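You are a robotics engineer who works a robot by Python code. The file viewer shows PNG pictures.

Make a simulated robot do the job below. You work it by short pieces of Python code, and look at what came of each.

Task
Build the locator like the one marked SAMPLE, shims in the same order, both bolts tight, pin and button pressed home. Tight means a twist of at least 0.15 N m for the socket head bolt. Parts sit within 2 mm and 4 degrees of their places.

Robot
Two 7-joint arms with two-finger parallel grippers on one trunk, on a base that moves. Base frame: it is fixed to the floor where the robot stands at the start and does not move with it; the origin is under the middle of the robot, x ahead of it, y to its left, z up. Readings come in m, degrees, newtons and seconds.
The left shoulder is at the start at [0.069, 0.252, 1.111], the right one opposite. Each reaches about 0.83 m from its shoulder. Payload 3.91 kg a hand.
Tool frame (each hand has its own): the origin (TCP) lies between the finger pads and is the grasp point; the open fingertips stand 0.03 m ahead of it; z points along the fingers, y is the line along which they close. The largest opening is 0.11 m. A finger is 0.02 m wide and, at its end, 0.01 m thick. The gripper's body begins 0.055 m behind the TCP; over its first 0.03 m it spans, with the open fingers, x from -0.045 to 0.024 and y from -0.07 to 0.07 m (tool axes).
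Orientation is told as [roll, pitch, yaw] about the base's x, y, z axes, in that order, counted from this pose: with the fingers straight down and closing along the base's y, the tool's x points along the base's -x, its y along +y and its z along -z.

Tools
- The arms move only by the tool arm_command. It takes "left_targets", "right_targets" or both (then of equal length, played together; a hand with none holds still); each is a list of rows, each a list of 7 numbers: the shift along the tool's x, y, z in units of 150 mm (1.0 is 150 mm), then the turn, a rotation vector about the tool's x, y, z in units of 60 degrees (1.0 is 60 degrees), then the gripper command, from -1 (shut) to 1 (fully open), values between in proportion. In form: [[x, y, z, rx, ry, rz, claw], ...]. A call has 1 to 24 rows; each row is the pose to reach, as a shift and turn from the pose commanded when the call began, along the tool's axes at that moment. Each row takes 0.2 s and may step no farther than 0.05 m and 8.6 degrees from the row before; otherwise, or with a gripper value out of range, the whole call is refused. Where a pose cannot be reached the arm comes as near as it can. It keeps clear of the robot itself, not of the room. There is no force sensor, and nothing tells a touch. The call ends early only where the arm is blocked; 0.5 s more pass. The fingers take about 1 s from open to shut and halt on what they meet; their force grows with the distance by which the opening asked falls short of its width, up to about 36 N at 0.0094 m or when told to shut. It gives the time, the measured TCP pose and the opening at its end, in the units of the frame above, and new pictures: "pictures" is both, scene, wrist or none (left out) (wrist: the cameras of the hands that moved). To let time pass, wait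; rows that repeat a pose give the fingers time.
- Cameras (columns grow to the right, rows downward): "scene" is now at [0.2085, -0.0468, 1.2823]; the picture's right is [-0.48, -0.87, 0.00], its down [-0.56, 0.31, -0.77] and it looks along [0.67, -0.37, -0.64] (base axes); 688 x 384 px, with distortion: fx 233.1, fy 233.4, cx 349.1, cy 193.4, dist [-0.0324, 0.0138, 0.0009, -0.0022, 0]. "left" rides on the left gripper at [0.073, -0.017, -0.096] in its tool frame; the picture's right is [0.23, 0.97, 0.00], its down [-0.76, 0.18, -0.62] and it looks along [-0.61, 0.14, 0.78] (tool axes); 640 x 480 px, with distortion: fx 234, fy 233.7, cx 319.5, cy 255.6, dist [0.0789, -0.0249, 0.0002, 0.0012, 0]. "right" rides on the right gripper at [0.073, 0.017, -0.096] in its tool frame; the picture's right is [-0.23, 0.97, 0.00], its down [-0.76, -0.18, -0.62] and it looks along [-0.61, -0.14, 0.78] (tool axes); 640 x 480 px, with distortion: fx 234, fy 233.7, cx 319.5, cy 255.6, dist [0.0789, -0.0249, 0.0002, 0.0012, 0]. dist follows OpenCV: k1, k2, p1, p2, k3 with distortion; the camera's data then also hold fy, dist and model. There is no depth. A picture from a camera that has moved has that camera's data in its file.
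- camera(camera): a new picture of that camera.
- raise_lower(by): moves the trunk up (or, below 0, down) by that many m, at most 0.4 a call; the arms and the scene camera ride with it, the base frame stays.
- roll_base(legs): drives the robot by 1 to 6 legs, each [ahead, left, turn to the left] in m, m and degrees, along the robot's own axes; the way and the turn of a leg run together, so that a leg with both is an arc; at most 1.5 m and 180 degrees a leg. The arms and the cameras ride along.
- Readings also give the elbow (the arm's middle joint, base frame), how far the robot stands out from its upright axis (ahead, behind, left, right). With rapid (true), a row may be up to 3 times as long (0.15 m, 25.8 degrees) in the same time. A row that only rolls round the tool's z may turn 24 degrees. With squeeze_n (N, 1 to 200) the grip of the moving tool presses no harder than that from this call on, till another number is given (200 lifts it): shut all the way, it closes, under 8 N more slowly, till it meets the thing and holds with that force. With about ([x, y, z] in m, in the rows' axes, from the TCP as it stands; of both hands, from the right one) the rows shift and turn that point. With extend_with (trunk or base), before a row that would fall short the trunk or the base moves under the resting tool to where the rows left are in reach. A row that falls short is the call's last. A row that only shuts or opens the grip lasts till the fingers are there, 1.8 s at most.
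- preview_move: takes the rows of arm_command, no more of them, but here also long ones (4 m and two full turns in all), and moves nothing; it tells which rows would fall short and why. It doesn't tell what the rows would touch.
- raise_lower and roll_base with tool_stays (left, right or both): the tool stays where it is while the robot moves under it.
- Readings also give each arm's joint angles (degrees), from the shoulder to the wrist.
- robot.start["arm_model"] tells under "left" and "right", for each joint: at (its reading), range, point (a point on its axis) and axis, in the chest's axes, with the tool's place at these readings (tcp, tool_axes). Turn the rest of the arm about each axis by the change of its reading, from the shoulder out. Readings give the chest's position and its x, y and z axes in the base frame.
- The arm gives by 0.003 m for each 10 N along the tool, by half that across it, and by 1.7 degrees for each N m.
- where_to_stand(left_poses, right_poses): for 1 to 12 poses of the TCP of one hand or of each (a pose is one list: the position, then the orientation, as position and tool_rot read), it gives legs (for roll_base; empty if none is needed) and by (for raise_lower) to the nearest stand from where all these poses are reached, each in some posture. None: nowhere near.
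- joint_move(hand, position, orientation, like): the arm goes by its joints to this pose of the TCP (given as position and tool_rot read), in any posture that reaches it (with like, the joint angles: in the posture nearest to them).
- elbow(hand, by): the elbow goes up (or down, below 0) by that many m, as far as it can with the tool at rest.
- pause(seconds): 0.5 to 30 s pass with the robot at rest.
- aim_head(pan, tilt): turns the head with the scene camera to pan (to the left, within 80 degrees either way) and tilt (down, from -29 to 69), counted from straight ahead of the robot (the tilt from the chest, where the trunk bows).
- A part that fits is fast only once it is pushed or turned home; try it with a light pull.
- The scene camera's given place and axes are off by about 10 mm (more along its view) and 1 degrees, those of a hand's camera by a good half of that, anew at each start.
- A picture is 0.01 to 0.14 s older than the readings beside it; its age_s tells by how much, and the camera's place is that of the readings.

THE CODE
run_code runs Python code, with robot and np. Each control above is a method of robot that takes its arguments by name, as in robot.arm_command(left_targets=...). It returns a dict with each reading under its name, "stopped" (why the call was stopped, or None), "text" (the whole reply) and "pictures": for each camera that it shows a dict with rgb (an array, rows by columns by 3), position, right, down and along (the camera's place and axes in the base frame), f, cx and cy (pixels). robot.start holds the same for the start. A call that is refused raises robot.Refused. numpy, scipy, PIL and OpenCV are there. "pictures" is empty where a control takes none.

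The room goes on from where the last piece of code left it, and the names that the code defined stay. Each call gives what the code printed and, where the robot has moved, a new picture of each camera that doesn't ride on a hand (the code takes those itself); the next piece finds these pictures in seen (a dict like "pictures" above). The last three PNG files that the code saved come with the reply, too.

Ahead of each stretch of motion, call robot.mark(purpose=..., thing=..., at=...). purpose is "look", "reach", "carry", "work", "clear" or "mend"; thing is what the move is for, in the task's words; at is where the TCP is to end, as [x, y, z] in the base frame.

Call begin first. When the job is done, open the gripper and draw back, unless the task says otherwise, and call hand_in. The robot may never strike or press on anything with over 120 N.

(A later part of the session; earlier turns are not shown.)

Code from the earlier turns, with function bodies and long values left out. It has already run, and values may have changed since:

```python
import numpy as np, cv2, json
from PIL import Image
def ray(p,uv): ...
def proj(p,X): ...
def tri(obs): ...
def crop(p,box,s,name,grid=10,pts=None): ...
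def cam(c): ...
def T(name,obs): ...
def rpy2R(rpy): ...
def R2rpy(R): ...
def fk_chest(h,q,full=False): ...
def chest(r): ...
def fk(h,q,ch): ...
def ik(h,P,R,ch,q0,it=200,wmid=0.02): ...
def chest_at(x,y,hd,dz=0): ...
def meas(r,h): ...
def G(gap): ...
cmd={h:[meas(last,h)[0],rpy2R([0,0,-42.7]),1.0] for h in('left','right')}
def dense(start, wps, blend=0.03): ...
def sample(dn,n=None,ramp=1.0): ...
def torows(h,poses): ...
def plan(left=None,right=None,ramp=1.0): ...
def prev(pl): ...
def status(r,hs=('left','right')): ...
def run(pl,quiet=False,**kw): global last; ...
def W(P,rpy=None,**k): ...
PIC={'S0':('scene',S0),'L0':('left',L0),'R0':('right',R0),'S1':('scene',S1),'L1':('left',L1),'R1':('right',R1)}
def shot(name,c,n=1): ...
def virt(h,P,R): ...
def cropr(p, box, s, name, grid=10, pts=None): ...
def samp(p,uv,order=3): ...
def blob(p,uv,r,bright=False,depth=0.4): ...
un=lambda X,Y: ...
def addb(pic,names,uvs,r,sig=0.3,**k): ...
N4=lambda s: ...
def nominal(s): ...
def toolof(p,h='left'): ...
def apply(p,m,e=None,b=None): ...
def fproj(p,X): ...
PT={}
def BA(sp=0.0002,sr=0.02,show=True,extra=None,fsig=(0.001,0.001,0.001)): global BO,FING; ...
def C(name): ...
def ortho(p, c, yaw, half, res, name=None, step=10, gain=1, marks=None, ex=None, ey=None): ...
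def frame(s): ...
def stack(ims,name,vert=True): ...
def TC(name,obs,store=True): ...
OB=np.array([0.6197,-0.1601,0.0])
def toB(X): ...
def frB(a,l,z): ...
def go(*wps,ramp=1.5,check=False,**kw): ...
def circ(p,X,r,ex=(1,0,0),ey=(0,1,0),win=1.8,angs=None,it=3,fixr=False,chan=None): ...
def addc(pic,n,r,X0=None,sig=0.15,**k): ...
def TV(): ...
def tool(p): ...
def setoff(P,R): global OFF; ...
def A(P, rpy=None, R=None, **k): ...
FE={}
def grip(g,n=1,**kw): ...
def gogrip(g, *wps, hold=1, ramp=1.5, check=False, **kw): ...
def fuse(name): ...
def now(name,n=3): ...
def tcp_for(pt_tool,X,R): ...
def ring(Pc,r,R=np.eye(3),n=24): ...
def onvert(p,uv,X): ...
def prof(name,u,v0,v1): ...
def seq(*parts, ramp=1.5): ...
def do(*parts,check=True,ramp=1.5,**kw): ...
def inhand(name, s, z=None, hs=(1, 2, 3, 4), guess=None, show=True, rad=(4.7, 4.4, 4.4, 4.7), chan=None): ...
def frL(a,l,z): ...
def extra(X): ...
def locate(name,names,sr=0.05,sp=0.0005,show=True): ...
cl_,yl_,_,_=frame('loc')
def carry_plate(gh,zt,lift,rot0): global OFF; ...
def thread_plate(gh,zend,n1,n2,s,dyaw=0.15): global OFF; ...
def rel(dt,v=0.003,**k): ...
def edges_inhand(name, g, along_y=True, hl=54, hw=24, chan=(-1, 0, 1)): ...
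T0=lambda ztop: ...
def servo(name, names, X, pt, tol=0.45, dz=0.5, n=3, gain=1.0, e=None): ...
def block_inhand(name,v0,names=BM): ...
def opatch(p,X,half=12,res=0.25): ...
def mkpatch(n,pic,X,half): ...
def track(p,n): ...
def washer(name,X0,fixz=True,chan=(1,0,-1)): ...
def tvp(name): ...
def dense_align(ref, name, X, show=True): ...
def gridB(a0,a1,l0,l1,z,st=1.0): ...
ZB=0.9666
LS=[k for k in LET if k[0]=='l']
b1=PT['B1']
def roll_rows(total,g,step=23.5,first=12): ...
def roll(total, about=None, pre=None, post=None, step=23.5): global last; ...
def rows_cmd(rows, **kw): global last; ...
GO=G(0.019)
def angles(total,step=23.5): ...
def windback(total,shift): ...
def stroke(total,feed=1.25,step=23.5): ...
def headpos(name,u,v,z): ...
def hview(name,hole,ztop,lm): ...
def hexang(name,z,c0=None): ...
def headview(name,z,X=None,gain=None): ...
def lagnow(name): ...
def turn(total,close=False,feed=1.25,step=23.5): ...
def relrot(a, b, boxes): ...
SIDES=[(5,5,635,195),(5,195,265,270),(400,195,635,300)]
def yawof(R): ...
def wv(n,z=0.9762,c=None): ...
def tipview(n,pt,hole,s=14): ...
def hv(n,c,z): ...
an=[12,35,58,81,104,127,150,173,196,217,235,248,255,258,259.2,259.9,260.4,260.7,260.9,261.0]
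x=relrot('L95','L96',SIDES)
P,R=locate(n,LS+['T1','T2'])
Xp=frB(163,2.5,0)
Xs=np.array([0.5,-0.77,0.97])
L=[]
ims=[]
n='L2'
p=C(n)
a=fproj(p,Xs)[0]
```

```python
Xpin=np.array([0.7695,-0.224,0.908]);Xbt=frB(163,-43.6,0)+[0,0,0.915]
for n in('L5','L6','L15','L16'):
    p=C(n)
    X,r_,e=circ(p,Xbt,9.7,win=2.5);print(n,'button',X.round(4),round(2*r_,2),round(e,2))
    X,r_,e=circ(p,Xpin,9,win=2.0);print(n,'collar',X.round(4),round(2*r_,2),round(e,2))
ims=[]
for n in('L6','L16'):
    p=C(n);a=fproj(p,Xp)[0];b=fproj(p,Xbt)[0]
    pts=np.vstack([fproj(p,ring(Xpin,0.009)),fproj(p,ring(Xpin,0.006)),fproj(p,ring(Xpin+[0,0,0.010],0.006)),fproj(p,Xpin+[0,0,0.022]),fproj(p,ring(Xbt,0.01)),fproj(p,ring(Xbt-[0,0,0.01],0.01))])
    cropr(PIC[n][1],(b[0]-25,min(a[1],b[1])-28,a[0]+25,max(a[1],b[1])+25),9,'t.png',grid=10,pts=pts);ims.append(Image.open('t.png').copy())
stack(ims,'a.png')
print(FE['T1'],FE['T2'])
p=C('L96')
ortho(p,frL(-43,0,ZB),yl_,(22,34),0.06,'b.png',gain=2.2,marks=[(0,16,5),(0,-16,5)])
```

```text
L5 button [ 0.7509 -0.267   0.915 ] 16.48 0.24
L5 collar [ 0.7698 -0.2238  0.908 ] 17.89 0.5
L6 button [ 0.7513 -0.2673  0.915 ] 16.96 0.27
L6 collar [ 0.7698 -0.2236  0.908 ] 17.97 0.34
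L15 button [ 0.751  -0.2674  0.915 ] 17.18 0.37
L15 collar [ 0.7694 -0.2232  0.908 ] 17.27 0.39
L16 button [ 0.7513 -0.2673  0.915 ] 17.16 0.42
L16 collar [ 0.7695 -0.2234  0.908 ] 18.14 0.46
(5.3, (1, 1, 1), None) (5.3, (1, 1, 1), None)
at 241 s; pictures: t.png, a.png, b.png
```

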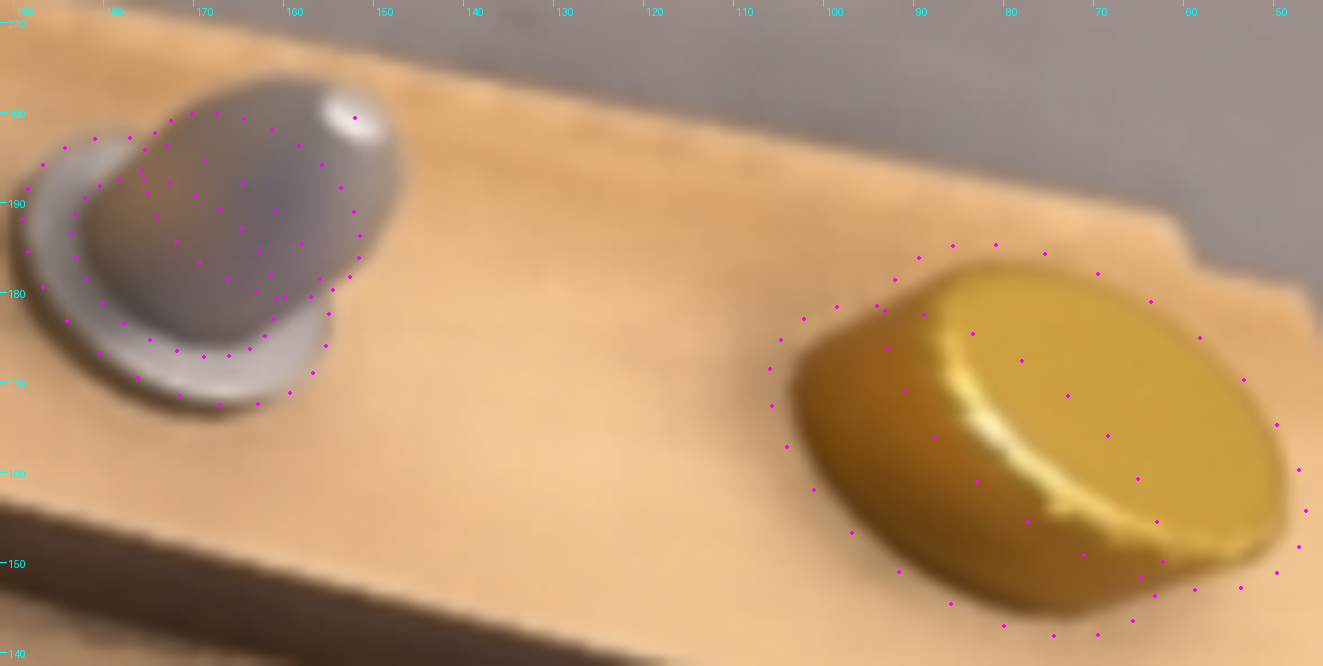

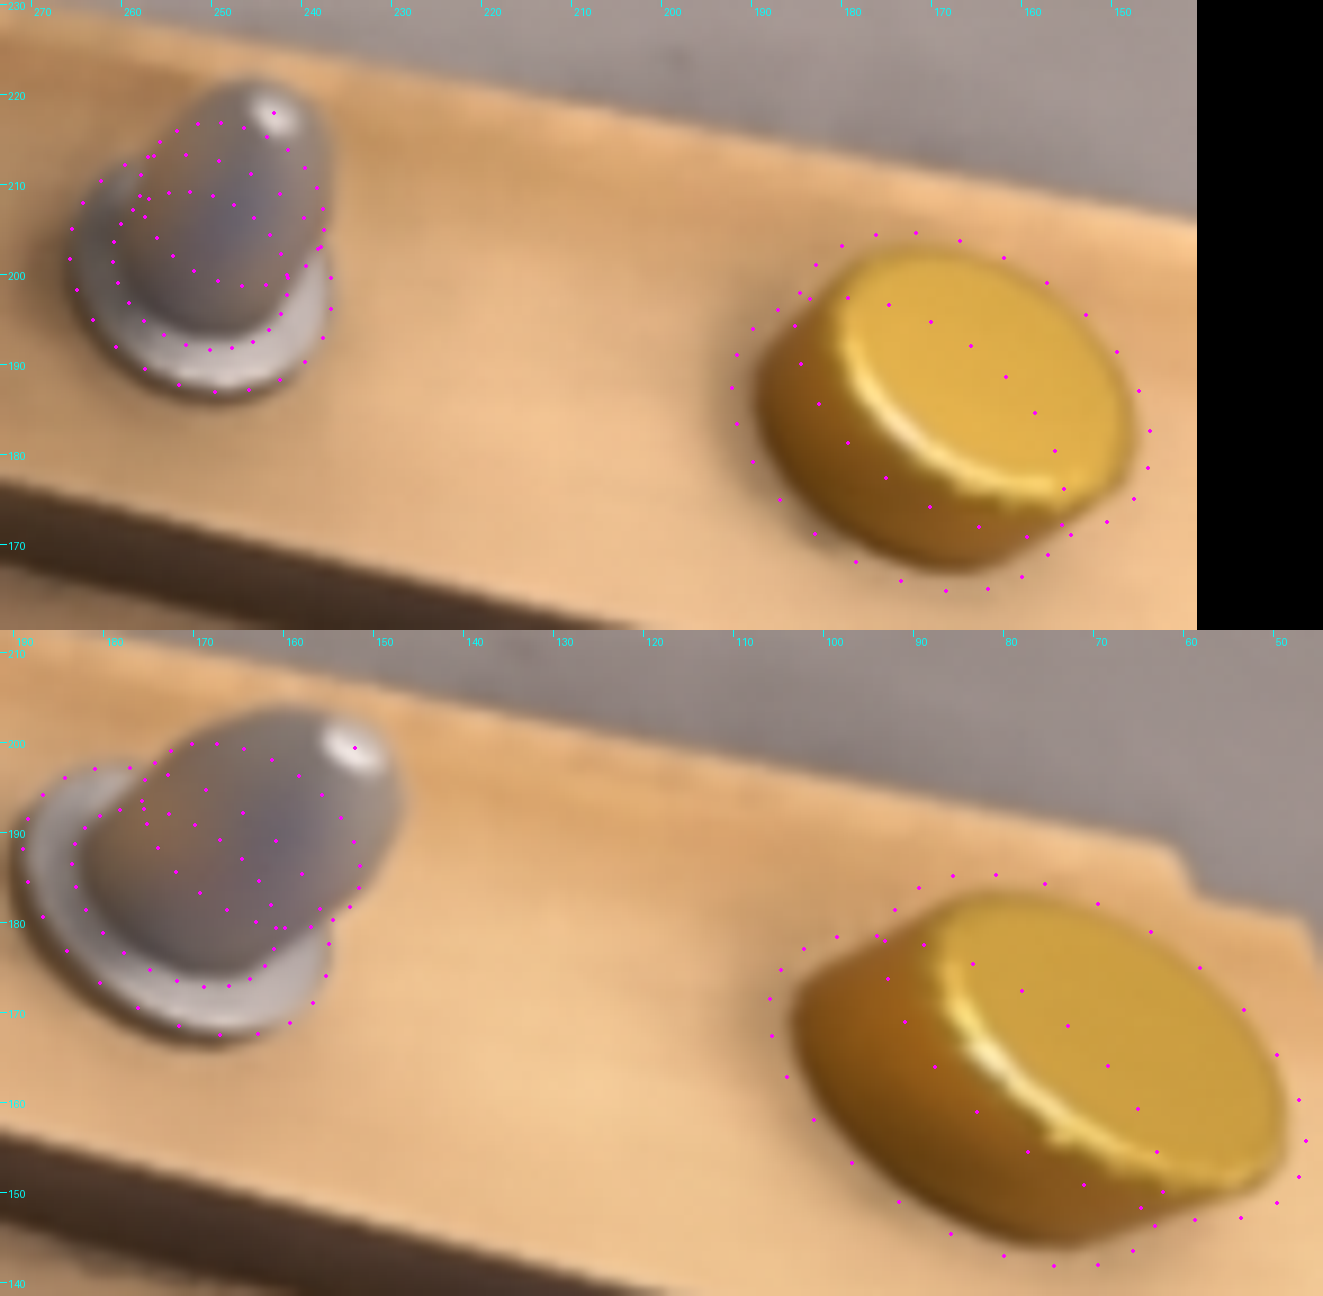

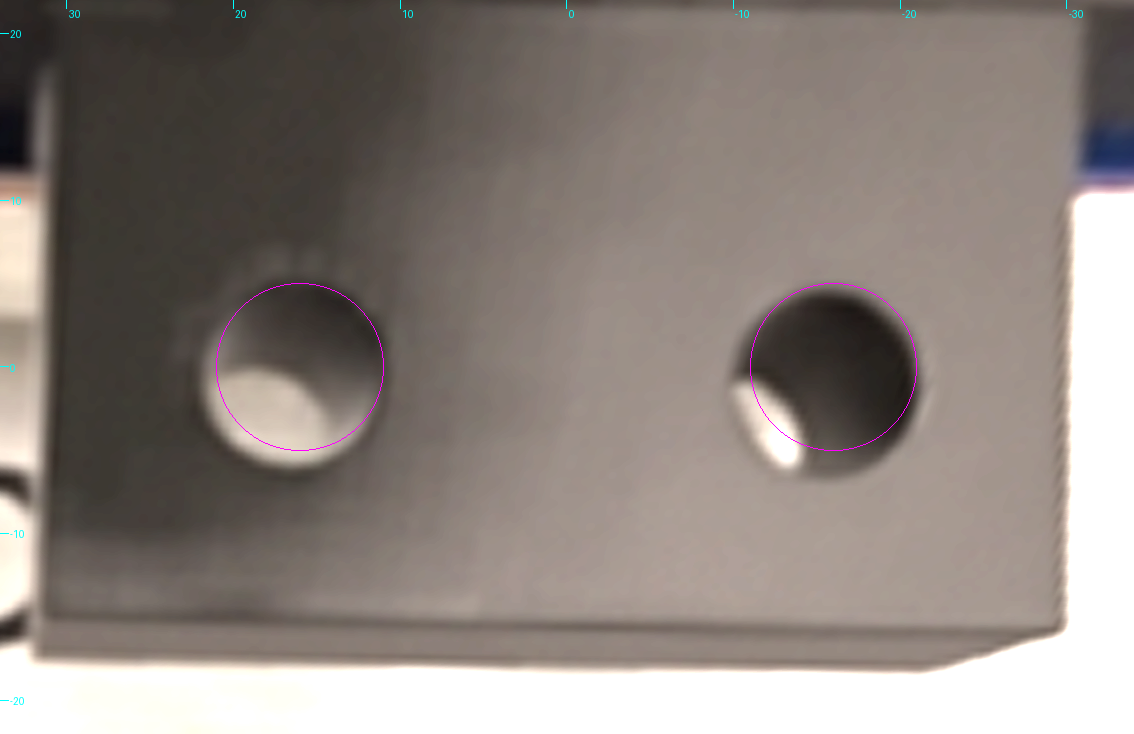

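```python
Xpin=np.array([0.7696,-0.2237,0.908]);Xbt=np.array([0.7511,-0.2668,0.915])
robot.mark(purpose='reach',thing='pin',at=[0.7696,-0.2237,0.939])
c=cmd['left'][0];Ph=Xpin+[0,0,0.0445]
go(W(c+[0,0,0.03],[0,0,-18],v=0.022,b=0.02),W(Ph+[-0.015,-0.015,0.06],[0,0,-24],g=G(0.025),b=0.04),W(Ph+[0,0,0.022],[0,0,-24],v=0.025,b=0.012),W(Ph,[0,0,-24],v=0.010),check=True)
now('L97',6);p=C('L97');P,R=tool(p);print(P,R2rpy(R))
X,r_,e=circ(p,Xpin,9,win=2.0);print('collar',X.round(4),round(2*r_,2),round(e,2),(R.T@(X-P)*1e3).round(2))
X2,r_,e=circ(p,Xbt,8.6,win=2.0);print('button',X2.round(4),round(2*r_,2),round(e,2))
a=fproj(p,Xpin)[0]
pts=np.vstack([fproj(p,ring(X,0.009)),fproj(p,ring(X,0.006)),fproj(p,X+[0,0,0.022])])
cropr(PIC['L97'][1],(a[0]-30,a[1]-25,a[0]+30,a[1]+35),14,'a.png',grid=5,pts=pts)
Image.fromarray(PIC['L97'][1]['rgb']).rotate(180).resize((1280,960),Image.BICUBIC).save('b.png')
```

```text
14 rows: every row is in reach
left t=244.2 P=[ 0.7685 -0.2228  0.9512] rot=[-0.2, -0.2, -24.0] gap=0.0248 dP(mm)=[-1.1  0.9 -1.3] dR=[-0.26 -0.1  -0.  ] q=[120.6, 57.4, -87.7, 81.0, -89.6, 93.6, -137.7]
L97 tcp-cam mm [0.46 1.34 0.51] [-0.12 -0.03  0.06]
[ 0.7684 -0.2235  0.9515] [ -0.2774  -0.1791 -23.9632]
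collar [ 0.7693 -0.2239  0.908 ] 16.99 0.5 [-0.76  0.2  43.46]
button [ 0.7512 -0.2669  0.915 ] 16.1 0.19
at 244 s; pictures: scene, a.png, b.png
```

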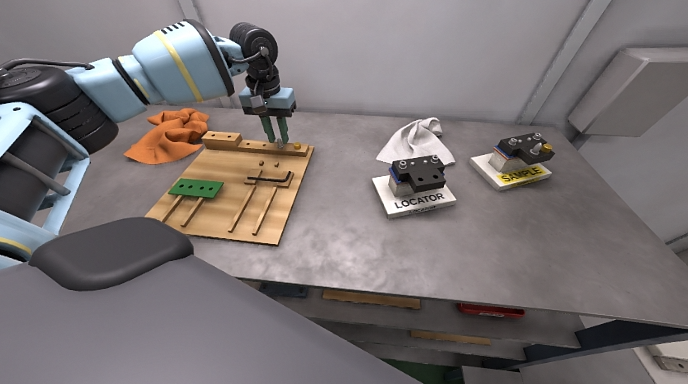

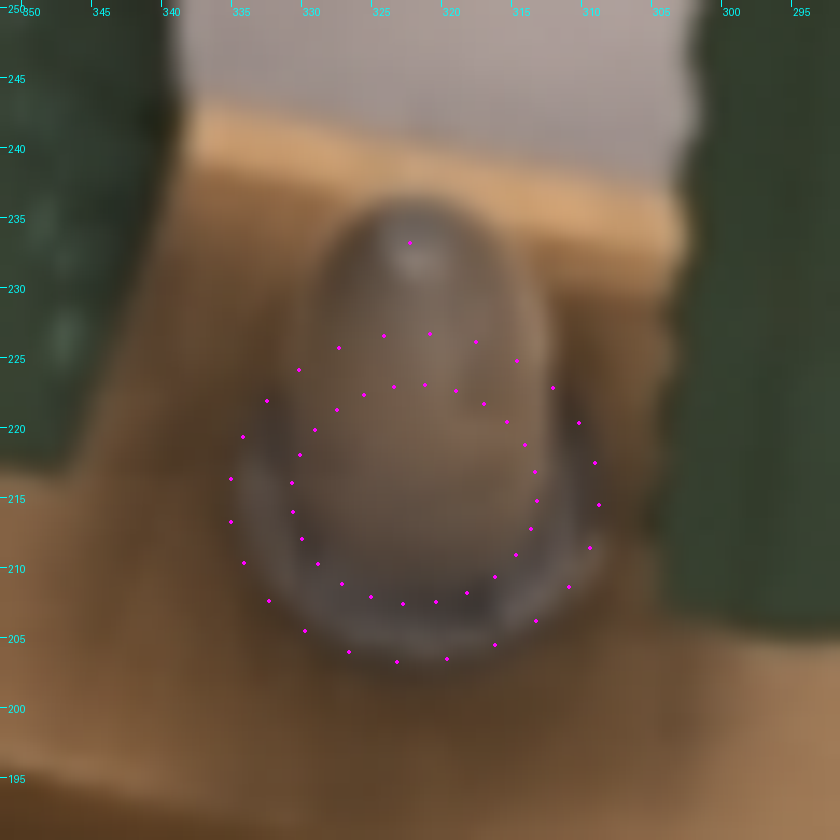

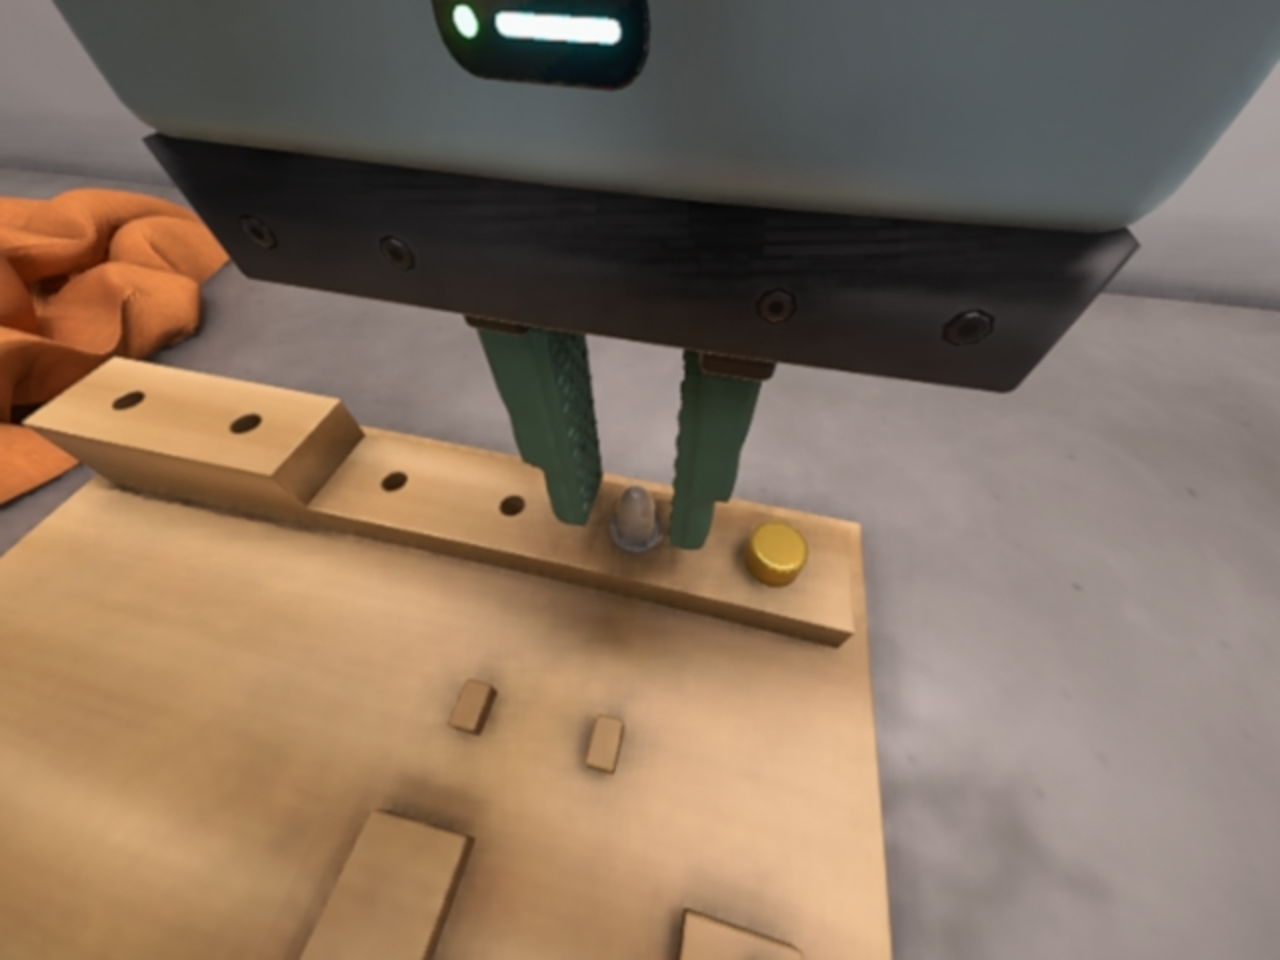

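```python
p=C('L97')
for k,src,z in(('h_d1','d1top',0.905),('h_d2','d2top',0.905),('h_b1','bolt1',0.9244),('h_b2','bolt2',0.9244)):
    X,r_,e=circ(p,np.r_[PT[src][:2],z],4.4,chan=(1,1,1),win=2.2);PT[k]=X;FE[k]=(r_,(1,1,1),None);print(k,X.round(4),round(2*r_,2),round(e,2))
RK=['h_d1','h_d2','h_b1','h_b2']
w=rel([-0.6,0.15,11.9],v=0.005);w['R']=rpy2R([0.2,0.1,-24])
do([w],('g',-1),check=False)
now('L98',6);P,R=locate('L98',RK);Xc=np.array([0.7693,-0.2239,0.908]);print('collar in tool',(R.T@(Xc-P)*1e3).round(2))
p=C('L98');a=fproj(p,Xc)[0]
pts=np.vstack([fproj(p,ring(Xc,0.009)),fproj(p,ring(Xc-[0,0,0.003],0.009)),fproj(p,Xc+[0,0,0.022])])
q=dict(PIC['L98'][1]);q['rgb']=np.clip(255*(q['rgb']/255.)**0.75*1.25,0,255).astype(np.uint8)
cropr(q,(a[0]-30,a[1]-25,a[0]+30,a[1]+35),14,'a.png',grid=5,pts=pts)
```

```text
h_d1 [ 0.8066 -0.1402  0.905 ] 8.52 0.07
h_d2 [ 0.788  -0.1823  0.905 ] 8.56 0.05
h_b1 [ 0.8442 -0.0557  0.9244] 8.84 0.19
h_b2 [ 0.8256 -0.0979  0.9244] 8.9 0.09
left t=245.6 P=[ 0.7701 -0.222   0.9396] rot=[0.3, -0.1, -24.0] gap=0.0103 dP(mm)=[-0.1  1.8 -1. ] dR=[ 0.01 -0.22 -0.  ] q=[119.5, 57.2, -88.1, 80.9, -90.3, 92.6, -137.7]
L98 tcp-cam mm [-0.39  1.    0.1 ] [-0.06 -0.    0.01]
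L98 ['h_d1', 'h_d2', 'h_b2'] rms px 0.05 corr mm [-0.31 -1.06  0.07] [-0.01  0.    0.01] tool [ 0.7694 -0.2234  0.9397] [  0.25  -0.1  -23.99]
collar in tool [-0.03 -0.6  31.71]
at 246 s; pictures: scene, a.png
```

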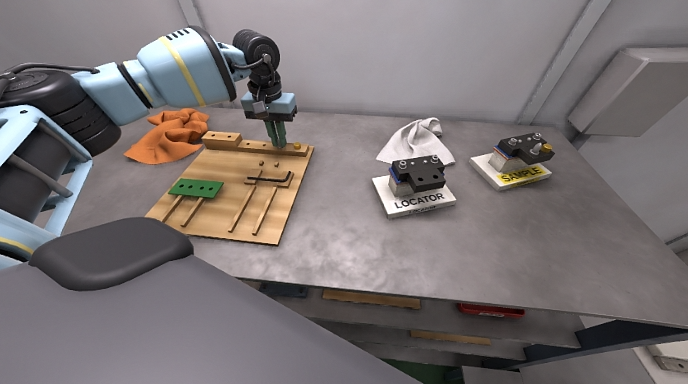

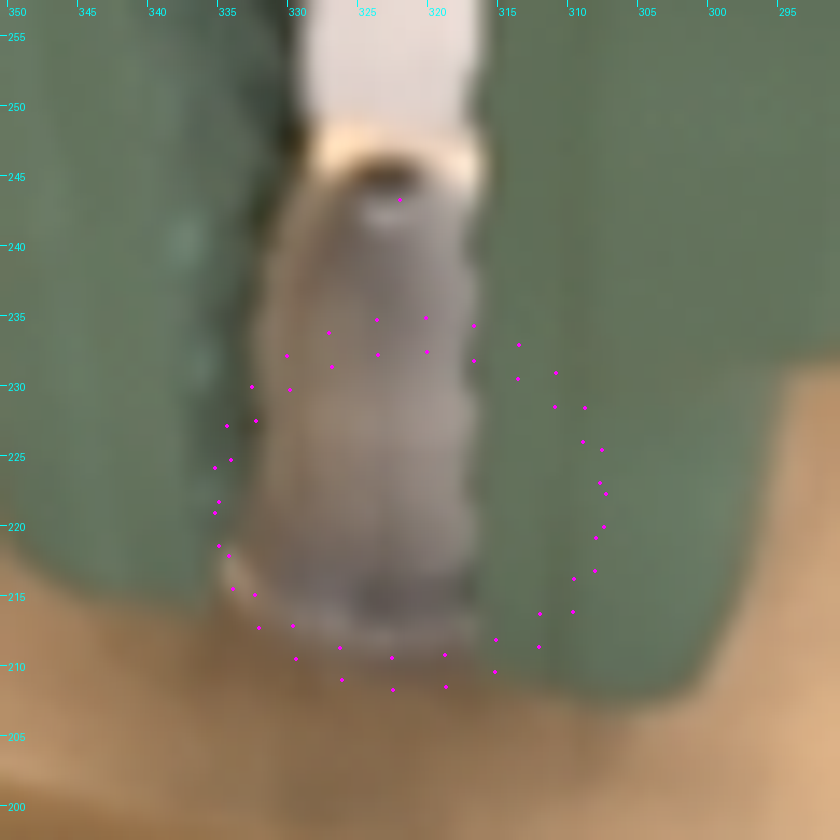

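```python
T1=PT['T1'].copy();Ph=T1+[0,0,0.063]
robot.mark(purpose='carry',thing='pin',at=[float(T1[0]),float(T1[1]),float(ZB+0.0347)])
c=cmd['left'][0]
go(W(c+[0,0,0.03],[0.2,0.1,-24],v=0.014,b=0.006),W([0.74,-0.255,1.02],[0,0,-21],b=0.03),W(Ph+[0.02,0.02,0.03],[0,0,-4],b=0.025),W(Ph+[0,0,0.010],[0,0,-2.6],v=0.02,b=0.008),W(Ph,[0,0,-2.6],v=0.008),check=True)
now('L99',6);P,R=locate('L99',LS+['T2','cFL','cFR']);setoff(P,R)
print('hole in tool',(R.T@(T1-P)*1e3).round(2))
Image.fromarray(PIC['L99'][1]['rgb']).rotate(180).resize((1280,960),Image.BICUBIC).save('b.png')
def pv(n,hole,rings,box=(292,185,352,250),s=14,gam=0.7,k=1.4):
    q=dict(PIC[n][1]);q['rgb']=np.clip(255*(q['rgb']/255.)**gam*k,0,255).astype(np.uint8)
    pts=[fproj(TV(),ring(c,r)) for c,r in rings]+([fproj(C(n),ring(hole,0.0054))] if hole is not None else [])
    cropr(q,box,s,'t.png',grid=5,pts=np.vstack(pts) if pts else None);return Image.open('t.png').copy()
stack([pv('L99',None,[]),pv('L99',T1,[([0,0,0.0317],0.009),([0,0,0.0347],0.009),([0,0,0.0497],0.005)])],'a.png',vert=False)
```

```text
15 rows: every row is in reach
left t=248.9 P=[ 0.4972 -0.4746  1.0286] rot=[-0.2, -0.1, -2.4] gap=0.0102 dP(mm)=[-0.6  1.1 -1. ] dR=[-0.2  -0.09  0.2 ] q=[129.7, 16.7, -87.0, 82.6, -80.5, 97.3, -73.0]
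L99 tcp-cam mm [-0.31  1.03 -0.76] [ 0.04 -0.03  0.02]
L99 ['low0', 'low1', 'low2', 'low3', 'low4', 'low5', 'low6', 'cFL', 'cFR'] rms px 0.12 corr mm [ 0.14  0.41 -0.3 ] [ 0.02 -0.    0.01] tool [ 0.4972 -0.4747  1.0279] [-0.16 -0.08 -2.38]
offset cmd-actual mm [ 0.66 -1.02  1.67] [ 0.16  0.07 -0.22]
hole in tool [-0.61 -0.82 61.33]
at 249 s; pictures: scene, b.png, t.png, a.png
```

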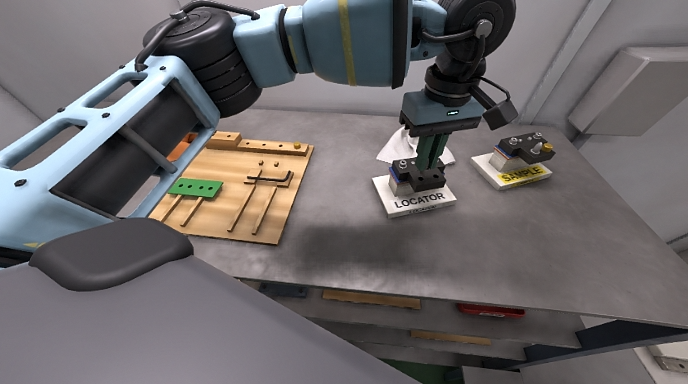

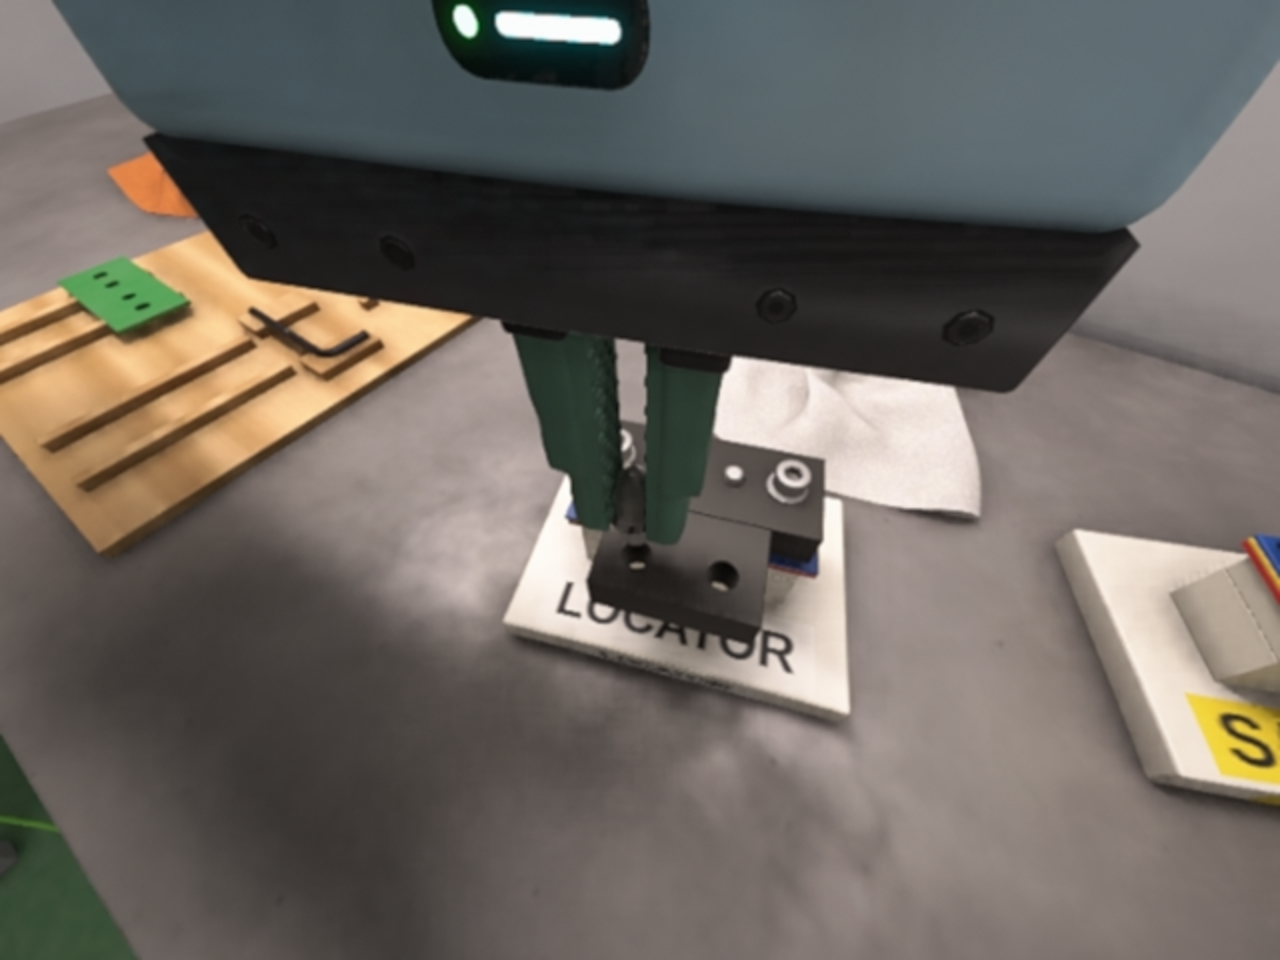

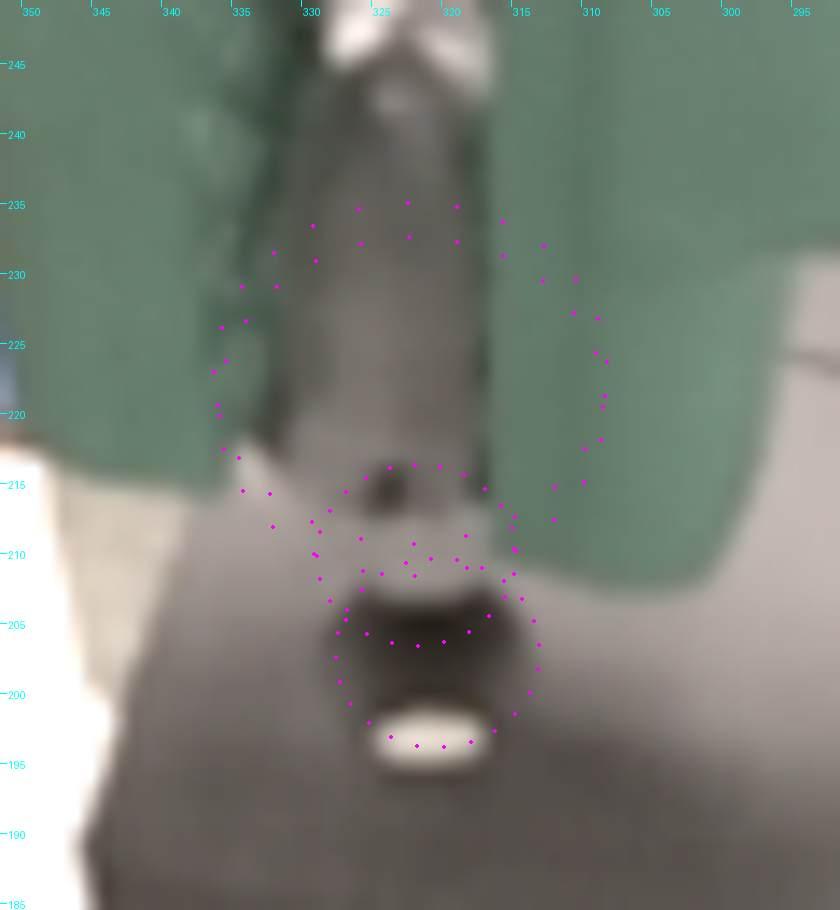

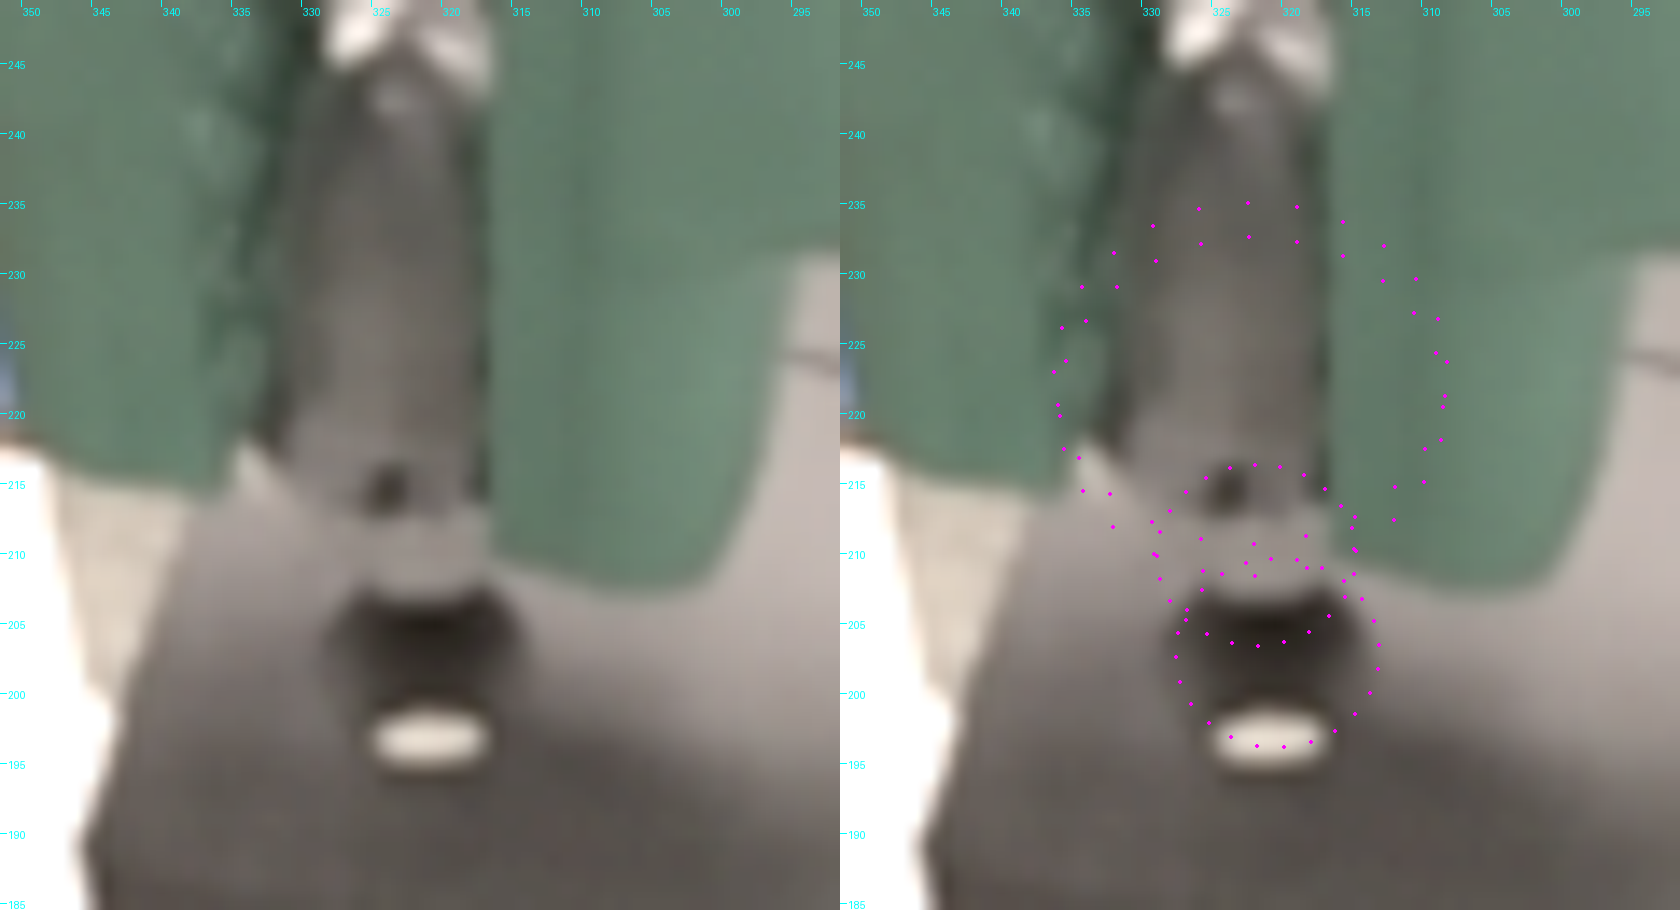

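```python
ims=[]
for n in('L99','L96','L94','L90'):
    p=C(n)
    for k in('T1','T2'):
        X,r_,e=circ(p,PT[k]+[-0.0006,0.0003,0],5.4,win=1.8);print(n,k,((X-PT[k])*1e3).round(2),round(2*r_,2),round(e,2))
    im=ortho(p,frL(-43,0,ZB),yl_,(12,27),0.05,gain=2.2,marks=[(0,16,5.4),(0,-16,5.4)],step=5);ims.append(im)
stack(ims,'a.png')
print(frL(-43,16,ZB),PT['T1'])
```

```text
L99 T1 [-0.81 -0.14  0.  ] 9.59 0.57
L99 T2 [-0.33  0.25  0.  ] 9.54 0.44
L96 T1 [-0.27  0.32  0.  ] 11.1 0.19
L96 T2 [-0.97  0.43  0.  ] 11.0 0.15
L94 T1 [-0.36 -0.02  0.  ] 10.13 0.17
L94 T2 [-1.92 -0.53  0.  ] 11.86 0.47
L90 T1 [-0.13  0.01  0.  ] 10.51 0.12
L90 T2 [-0.79 -0.1   0.  ] 10.22 0.1
[ 0.4978 -0.4757  0.9666] [ 0.4978 -0.4757  0.9666]
at 249 s; pictures: a.png
```

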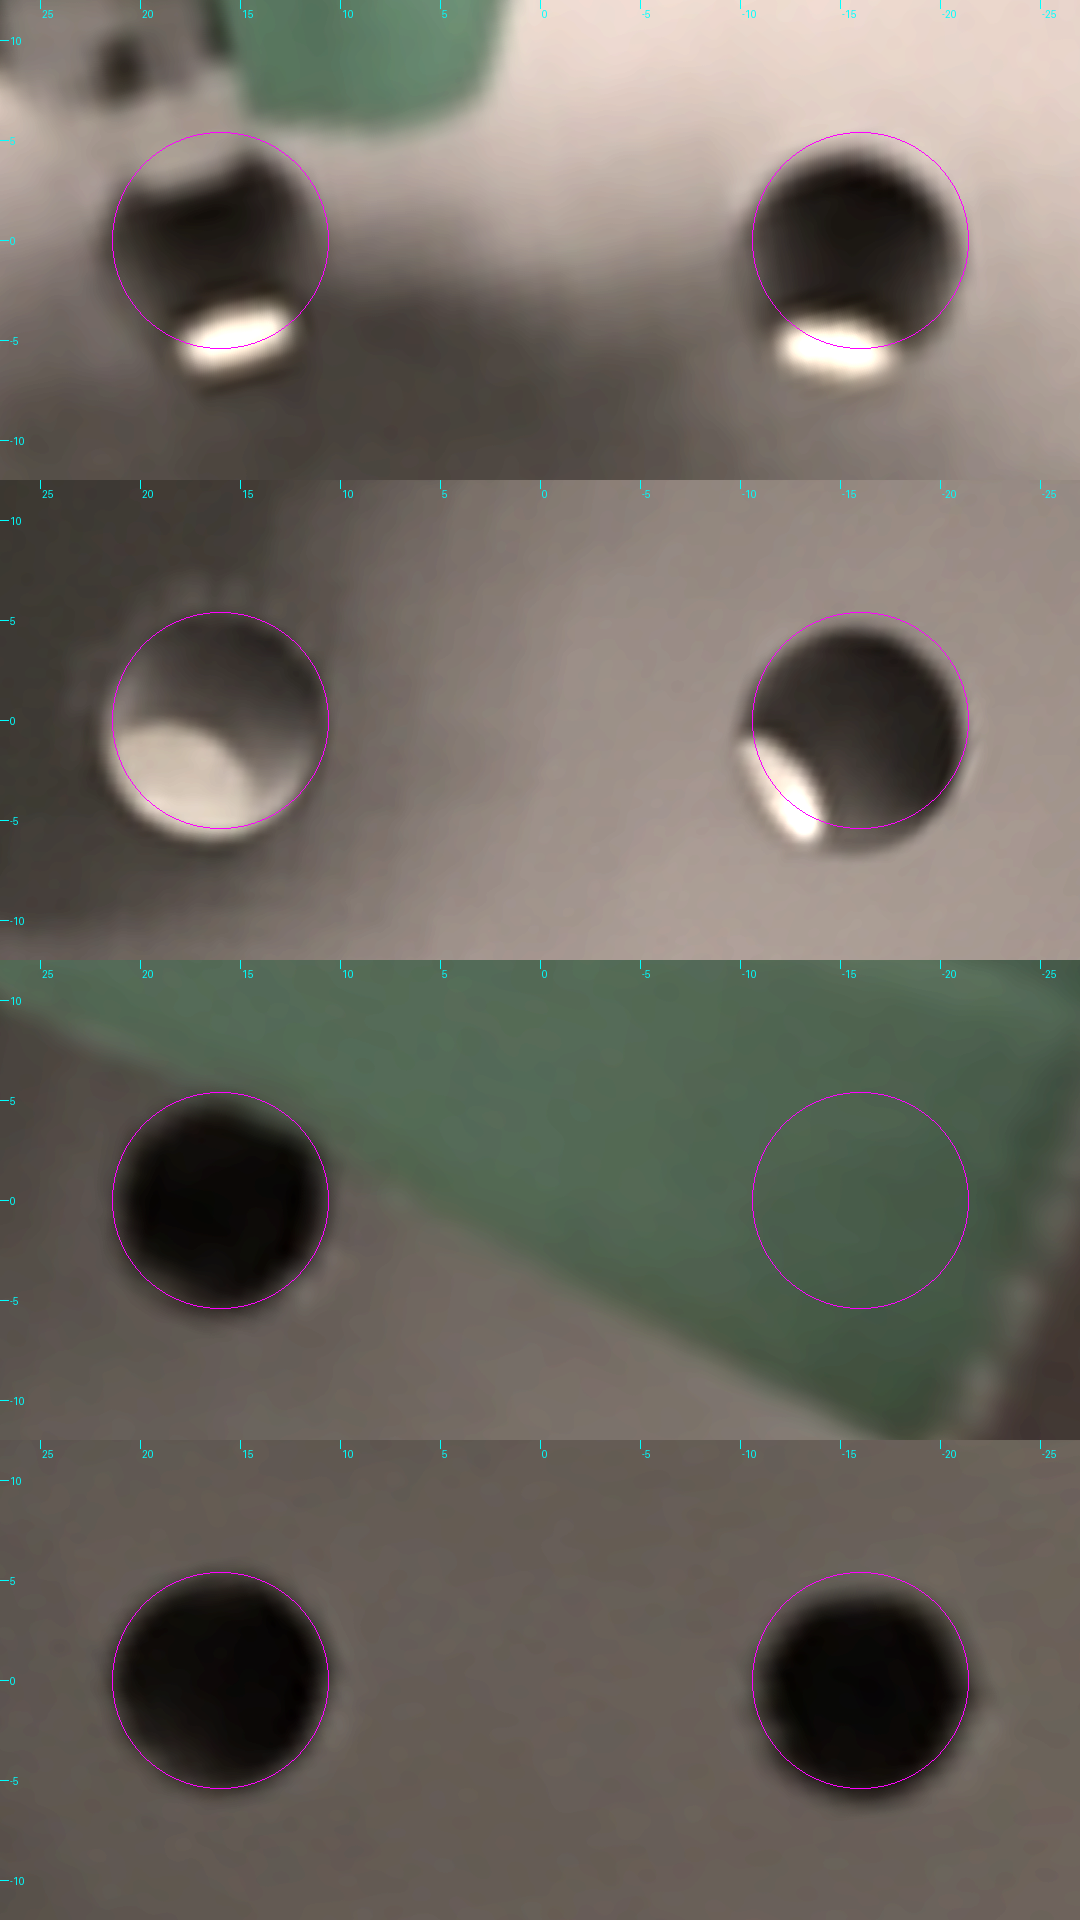

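```python
PT['T1']=PT['T1']+[-0.0007,0.0004,0];PT['T2']=PT['T2']+[-0.00115,0.00055,0];T1=PT['T1'].copy();T2=PT['T2'].copy()
ptp=np.array([-0.00025,0.0001,0.0467])
w=rel([0.25,-0.35,10.0],v=0.004);w['R']=rpy2R([0.12,0.05,-2.6])
go(w)
now('L100',8);P,R=locate('L100',LS+['cFL','cFR']);setoff(P,R)
print('hole - tip',((R.T@(T1-P)-ptp)*1e3).round(2))
p=C('L100')
stack([pv('L100',None,[]),pv('L100',T1,[(ptp,0.004),([ptp[0],ptp[1],0.0347],0.009)])],'a.png',vert=False)
ortho(p,(T1+T2)/2,yl_-0.8,(12,27),0.05,'b.png',gain=2.2,marks=[(0,16,5.4),(0,-16,5.4)],step=5)
```

```text
left t=250.1 P=[ 0.4988 -0.4755  1.0184] rot=[-0.1, -0.1, -2.4] gap=0.0102 dP(mm)=[ 1.2  0.5 -1.2] dR=[-0.23 -0.14  0.2 ] q=[128.9, 16.9, -87.4, 82.9, -81.2, 96.5, -73.1]
L100 tcp-cam mm [-0.57  0.08 -1.03] [ 0.11 -0.12 -0.09]
L100 ['low0', 'low1', 'low2', 'low3', 'low4', 'low5', 'low6', 'cFL', 'cFR'] rms px 0.1 corr mm [ 0.05 -0.09  0.26] [-0.01 -0.01  0.02] tool [ 0.4986 -0.4756  1.0182] [-0.03 -0.02 -2.44]
offset cmd-actual mm [-1.01 -0.41  1.44] [ 0.16  0.07 -0.16]
hole - tip [1.73 0.2  4.86]
at 250 s; pictures: scene, t.png, a.png, b.png
```

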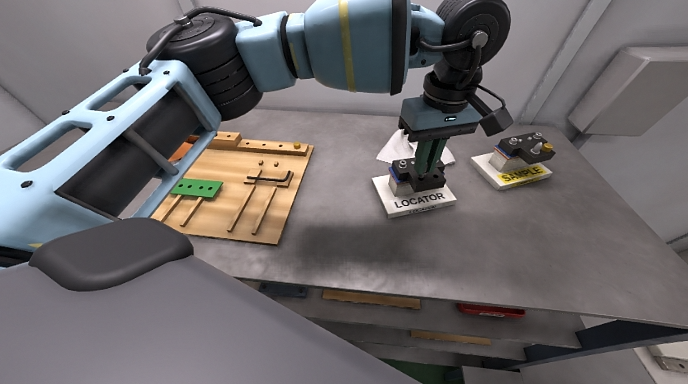

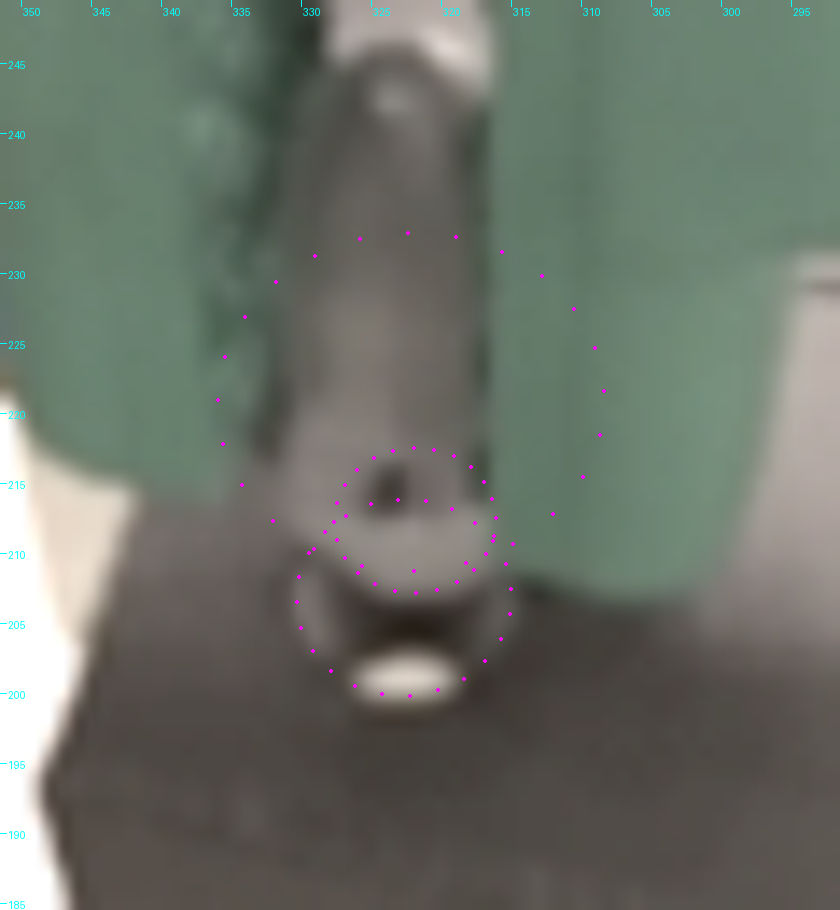

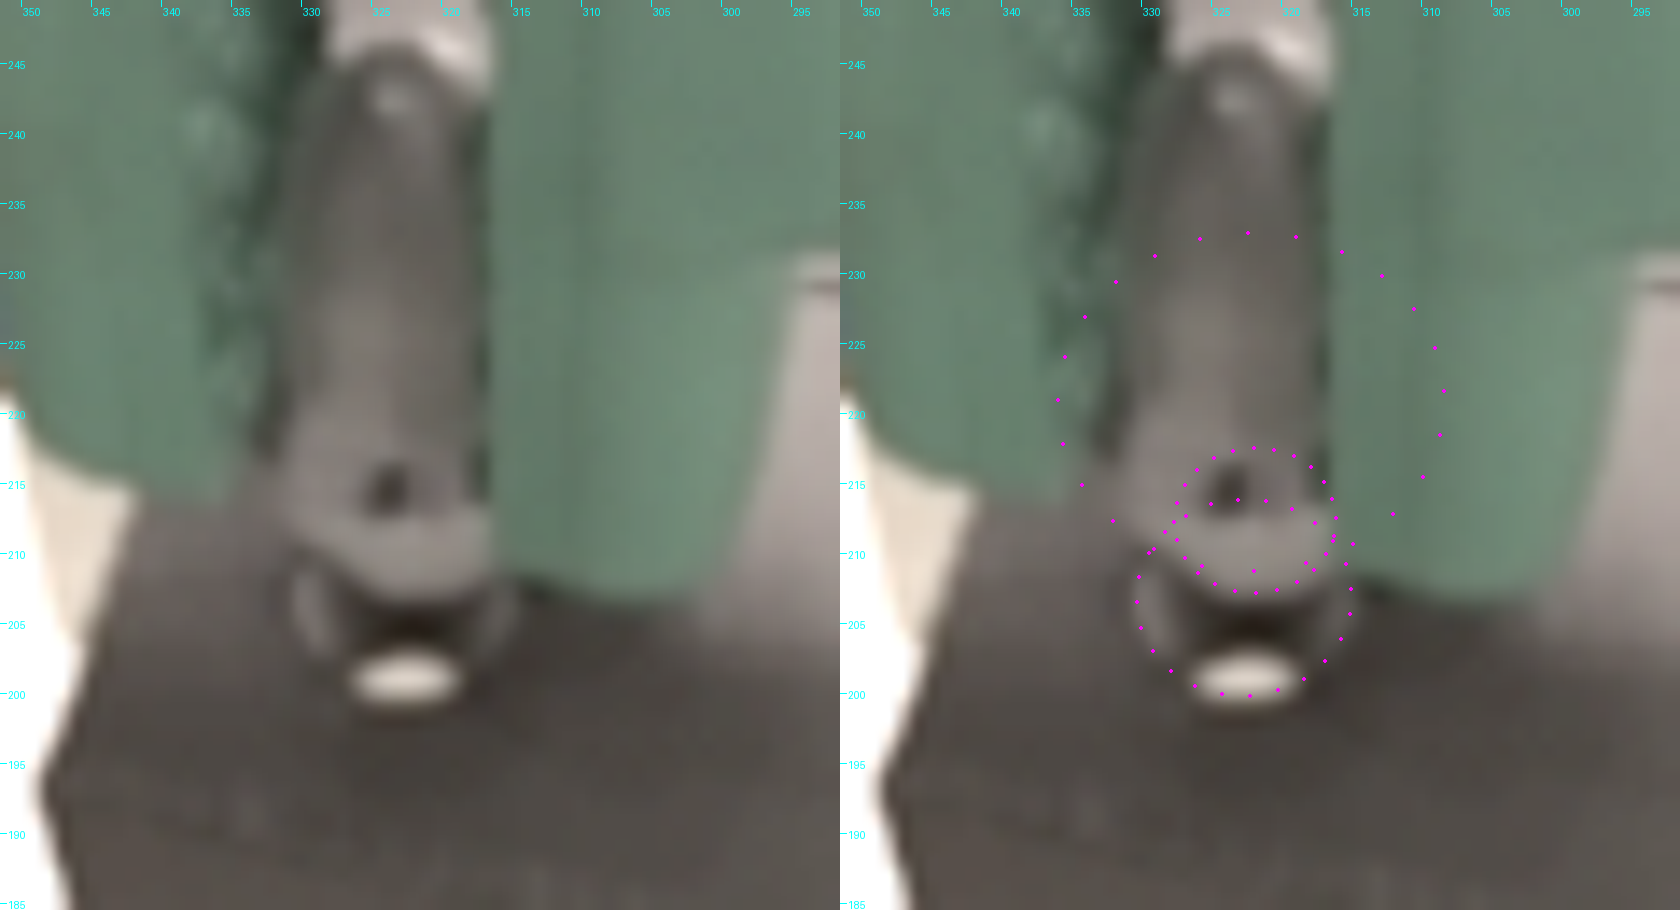

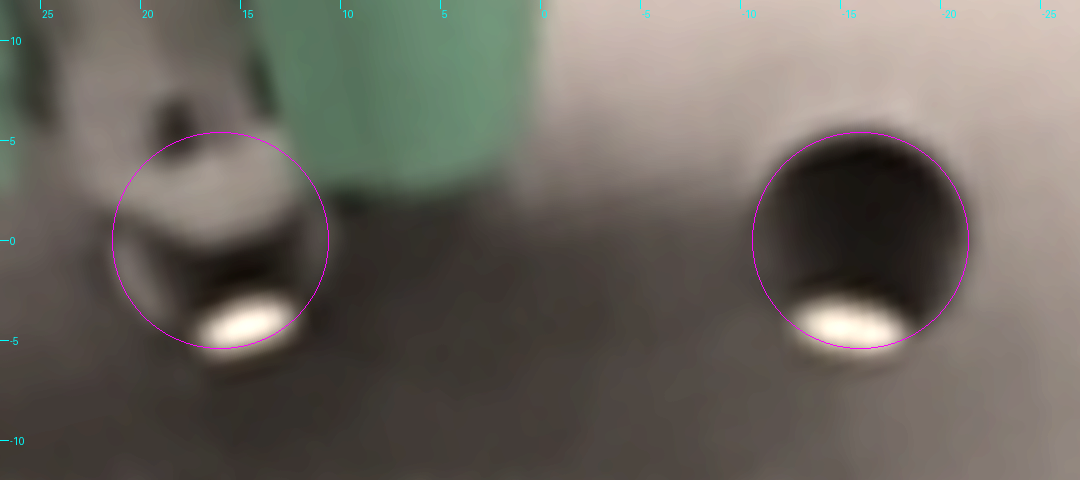

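```python
go(rel([1.25,0.15,2.2],v=0.002),ramp=0.5)
now('L101',8);P,R=locate('L101',LS+['cFL','cFR']);setoff(P,R)
print('hole - tip',((R.T@(T1-P)-ptp)*1e3).round(2))
stack([pv('L101',None,[]),pv('L101',T1,[(ptp,0.004)])],'a.png',vert=False)
```

```text
left t=251.0 P=[ 0.4973 -0.4757  1.0161] rot=[-0.1, -0.1, -2.4] gap=0.0102 dP(mm)=[ 1.   0.1 -1.3] dR=[-0.23 -0.14  0.2 ] q=[128.6, 16.8, -87.5, 83.3, -81.4, 96.3, -72.7]
L101 tcp-cam mm [-0.07 -0.37 -1.06] [-0.01 -0.12 -0.15]
L101 ['let6', 'low0', 'low1', 'low2', 'low3', 'low4', 'low5', 'low6', 'cFL', 'cFR'] rms px 0.14 corr mm [-0.68 -0.16 -0.09] [-0.01  0.02  0.03] tool [ 0.4966 -0.4757  1.0155] [-0.12 -0.01 -2.46]
offset cmd-actual mm [-0.24 -0.15  1.94] [ 0.24  0.05 -0.14]
hole - tip [-0.3   0.4   2.16]
at 251 s; pictures: scene, t.png, a.png
```

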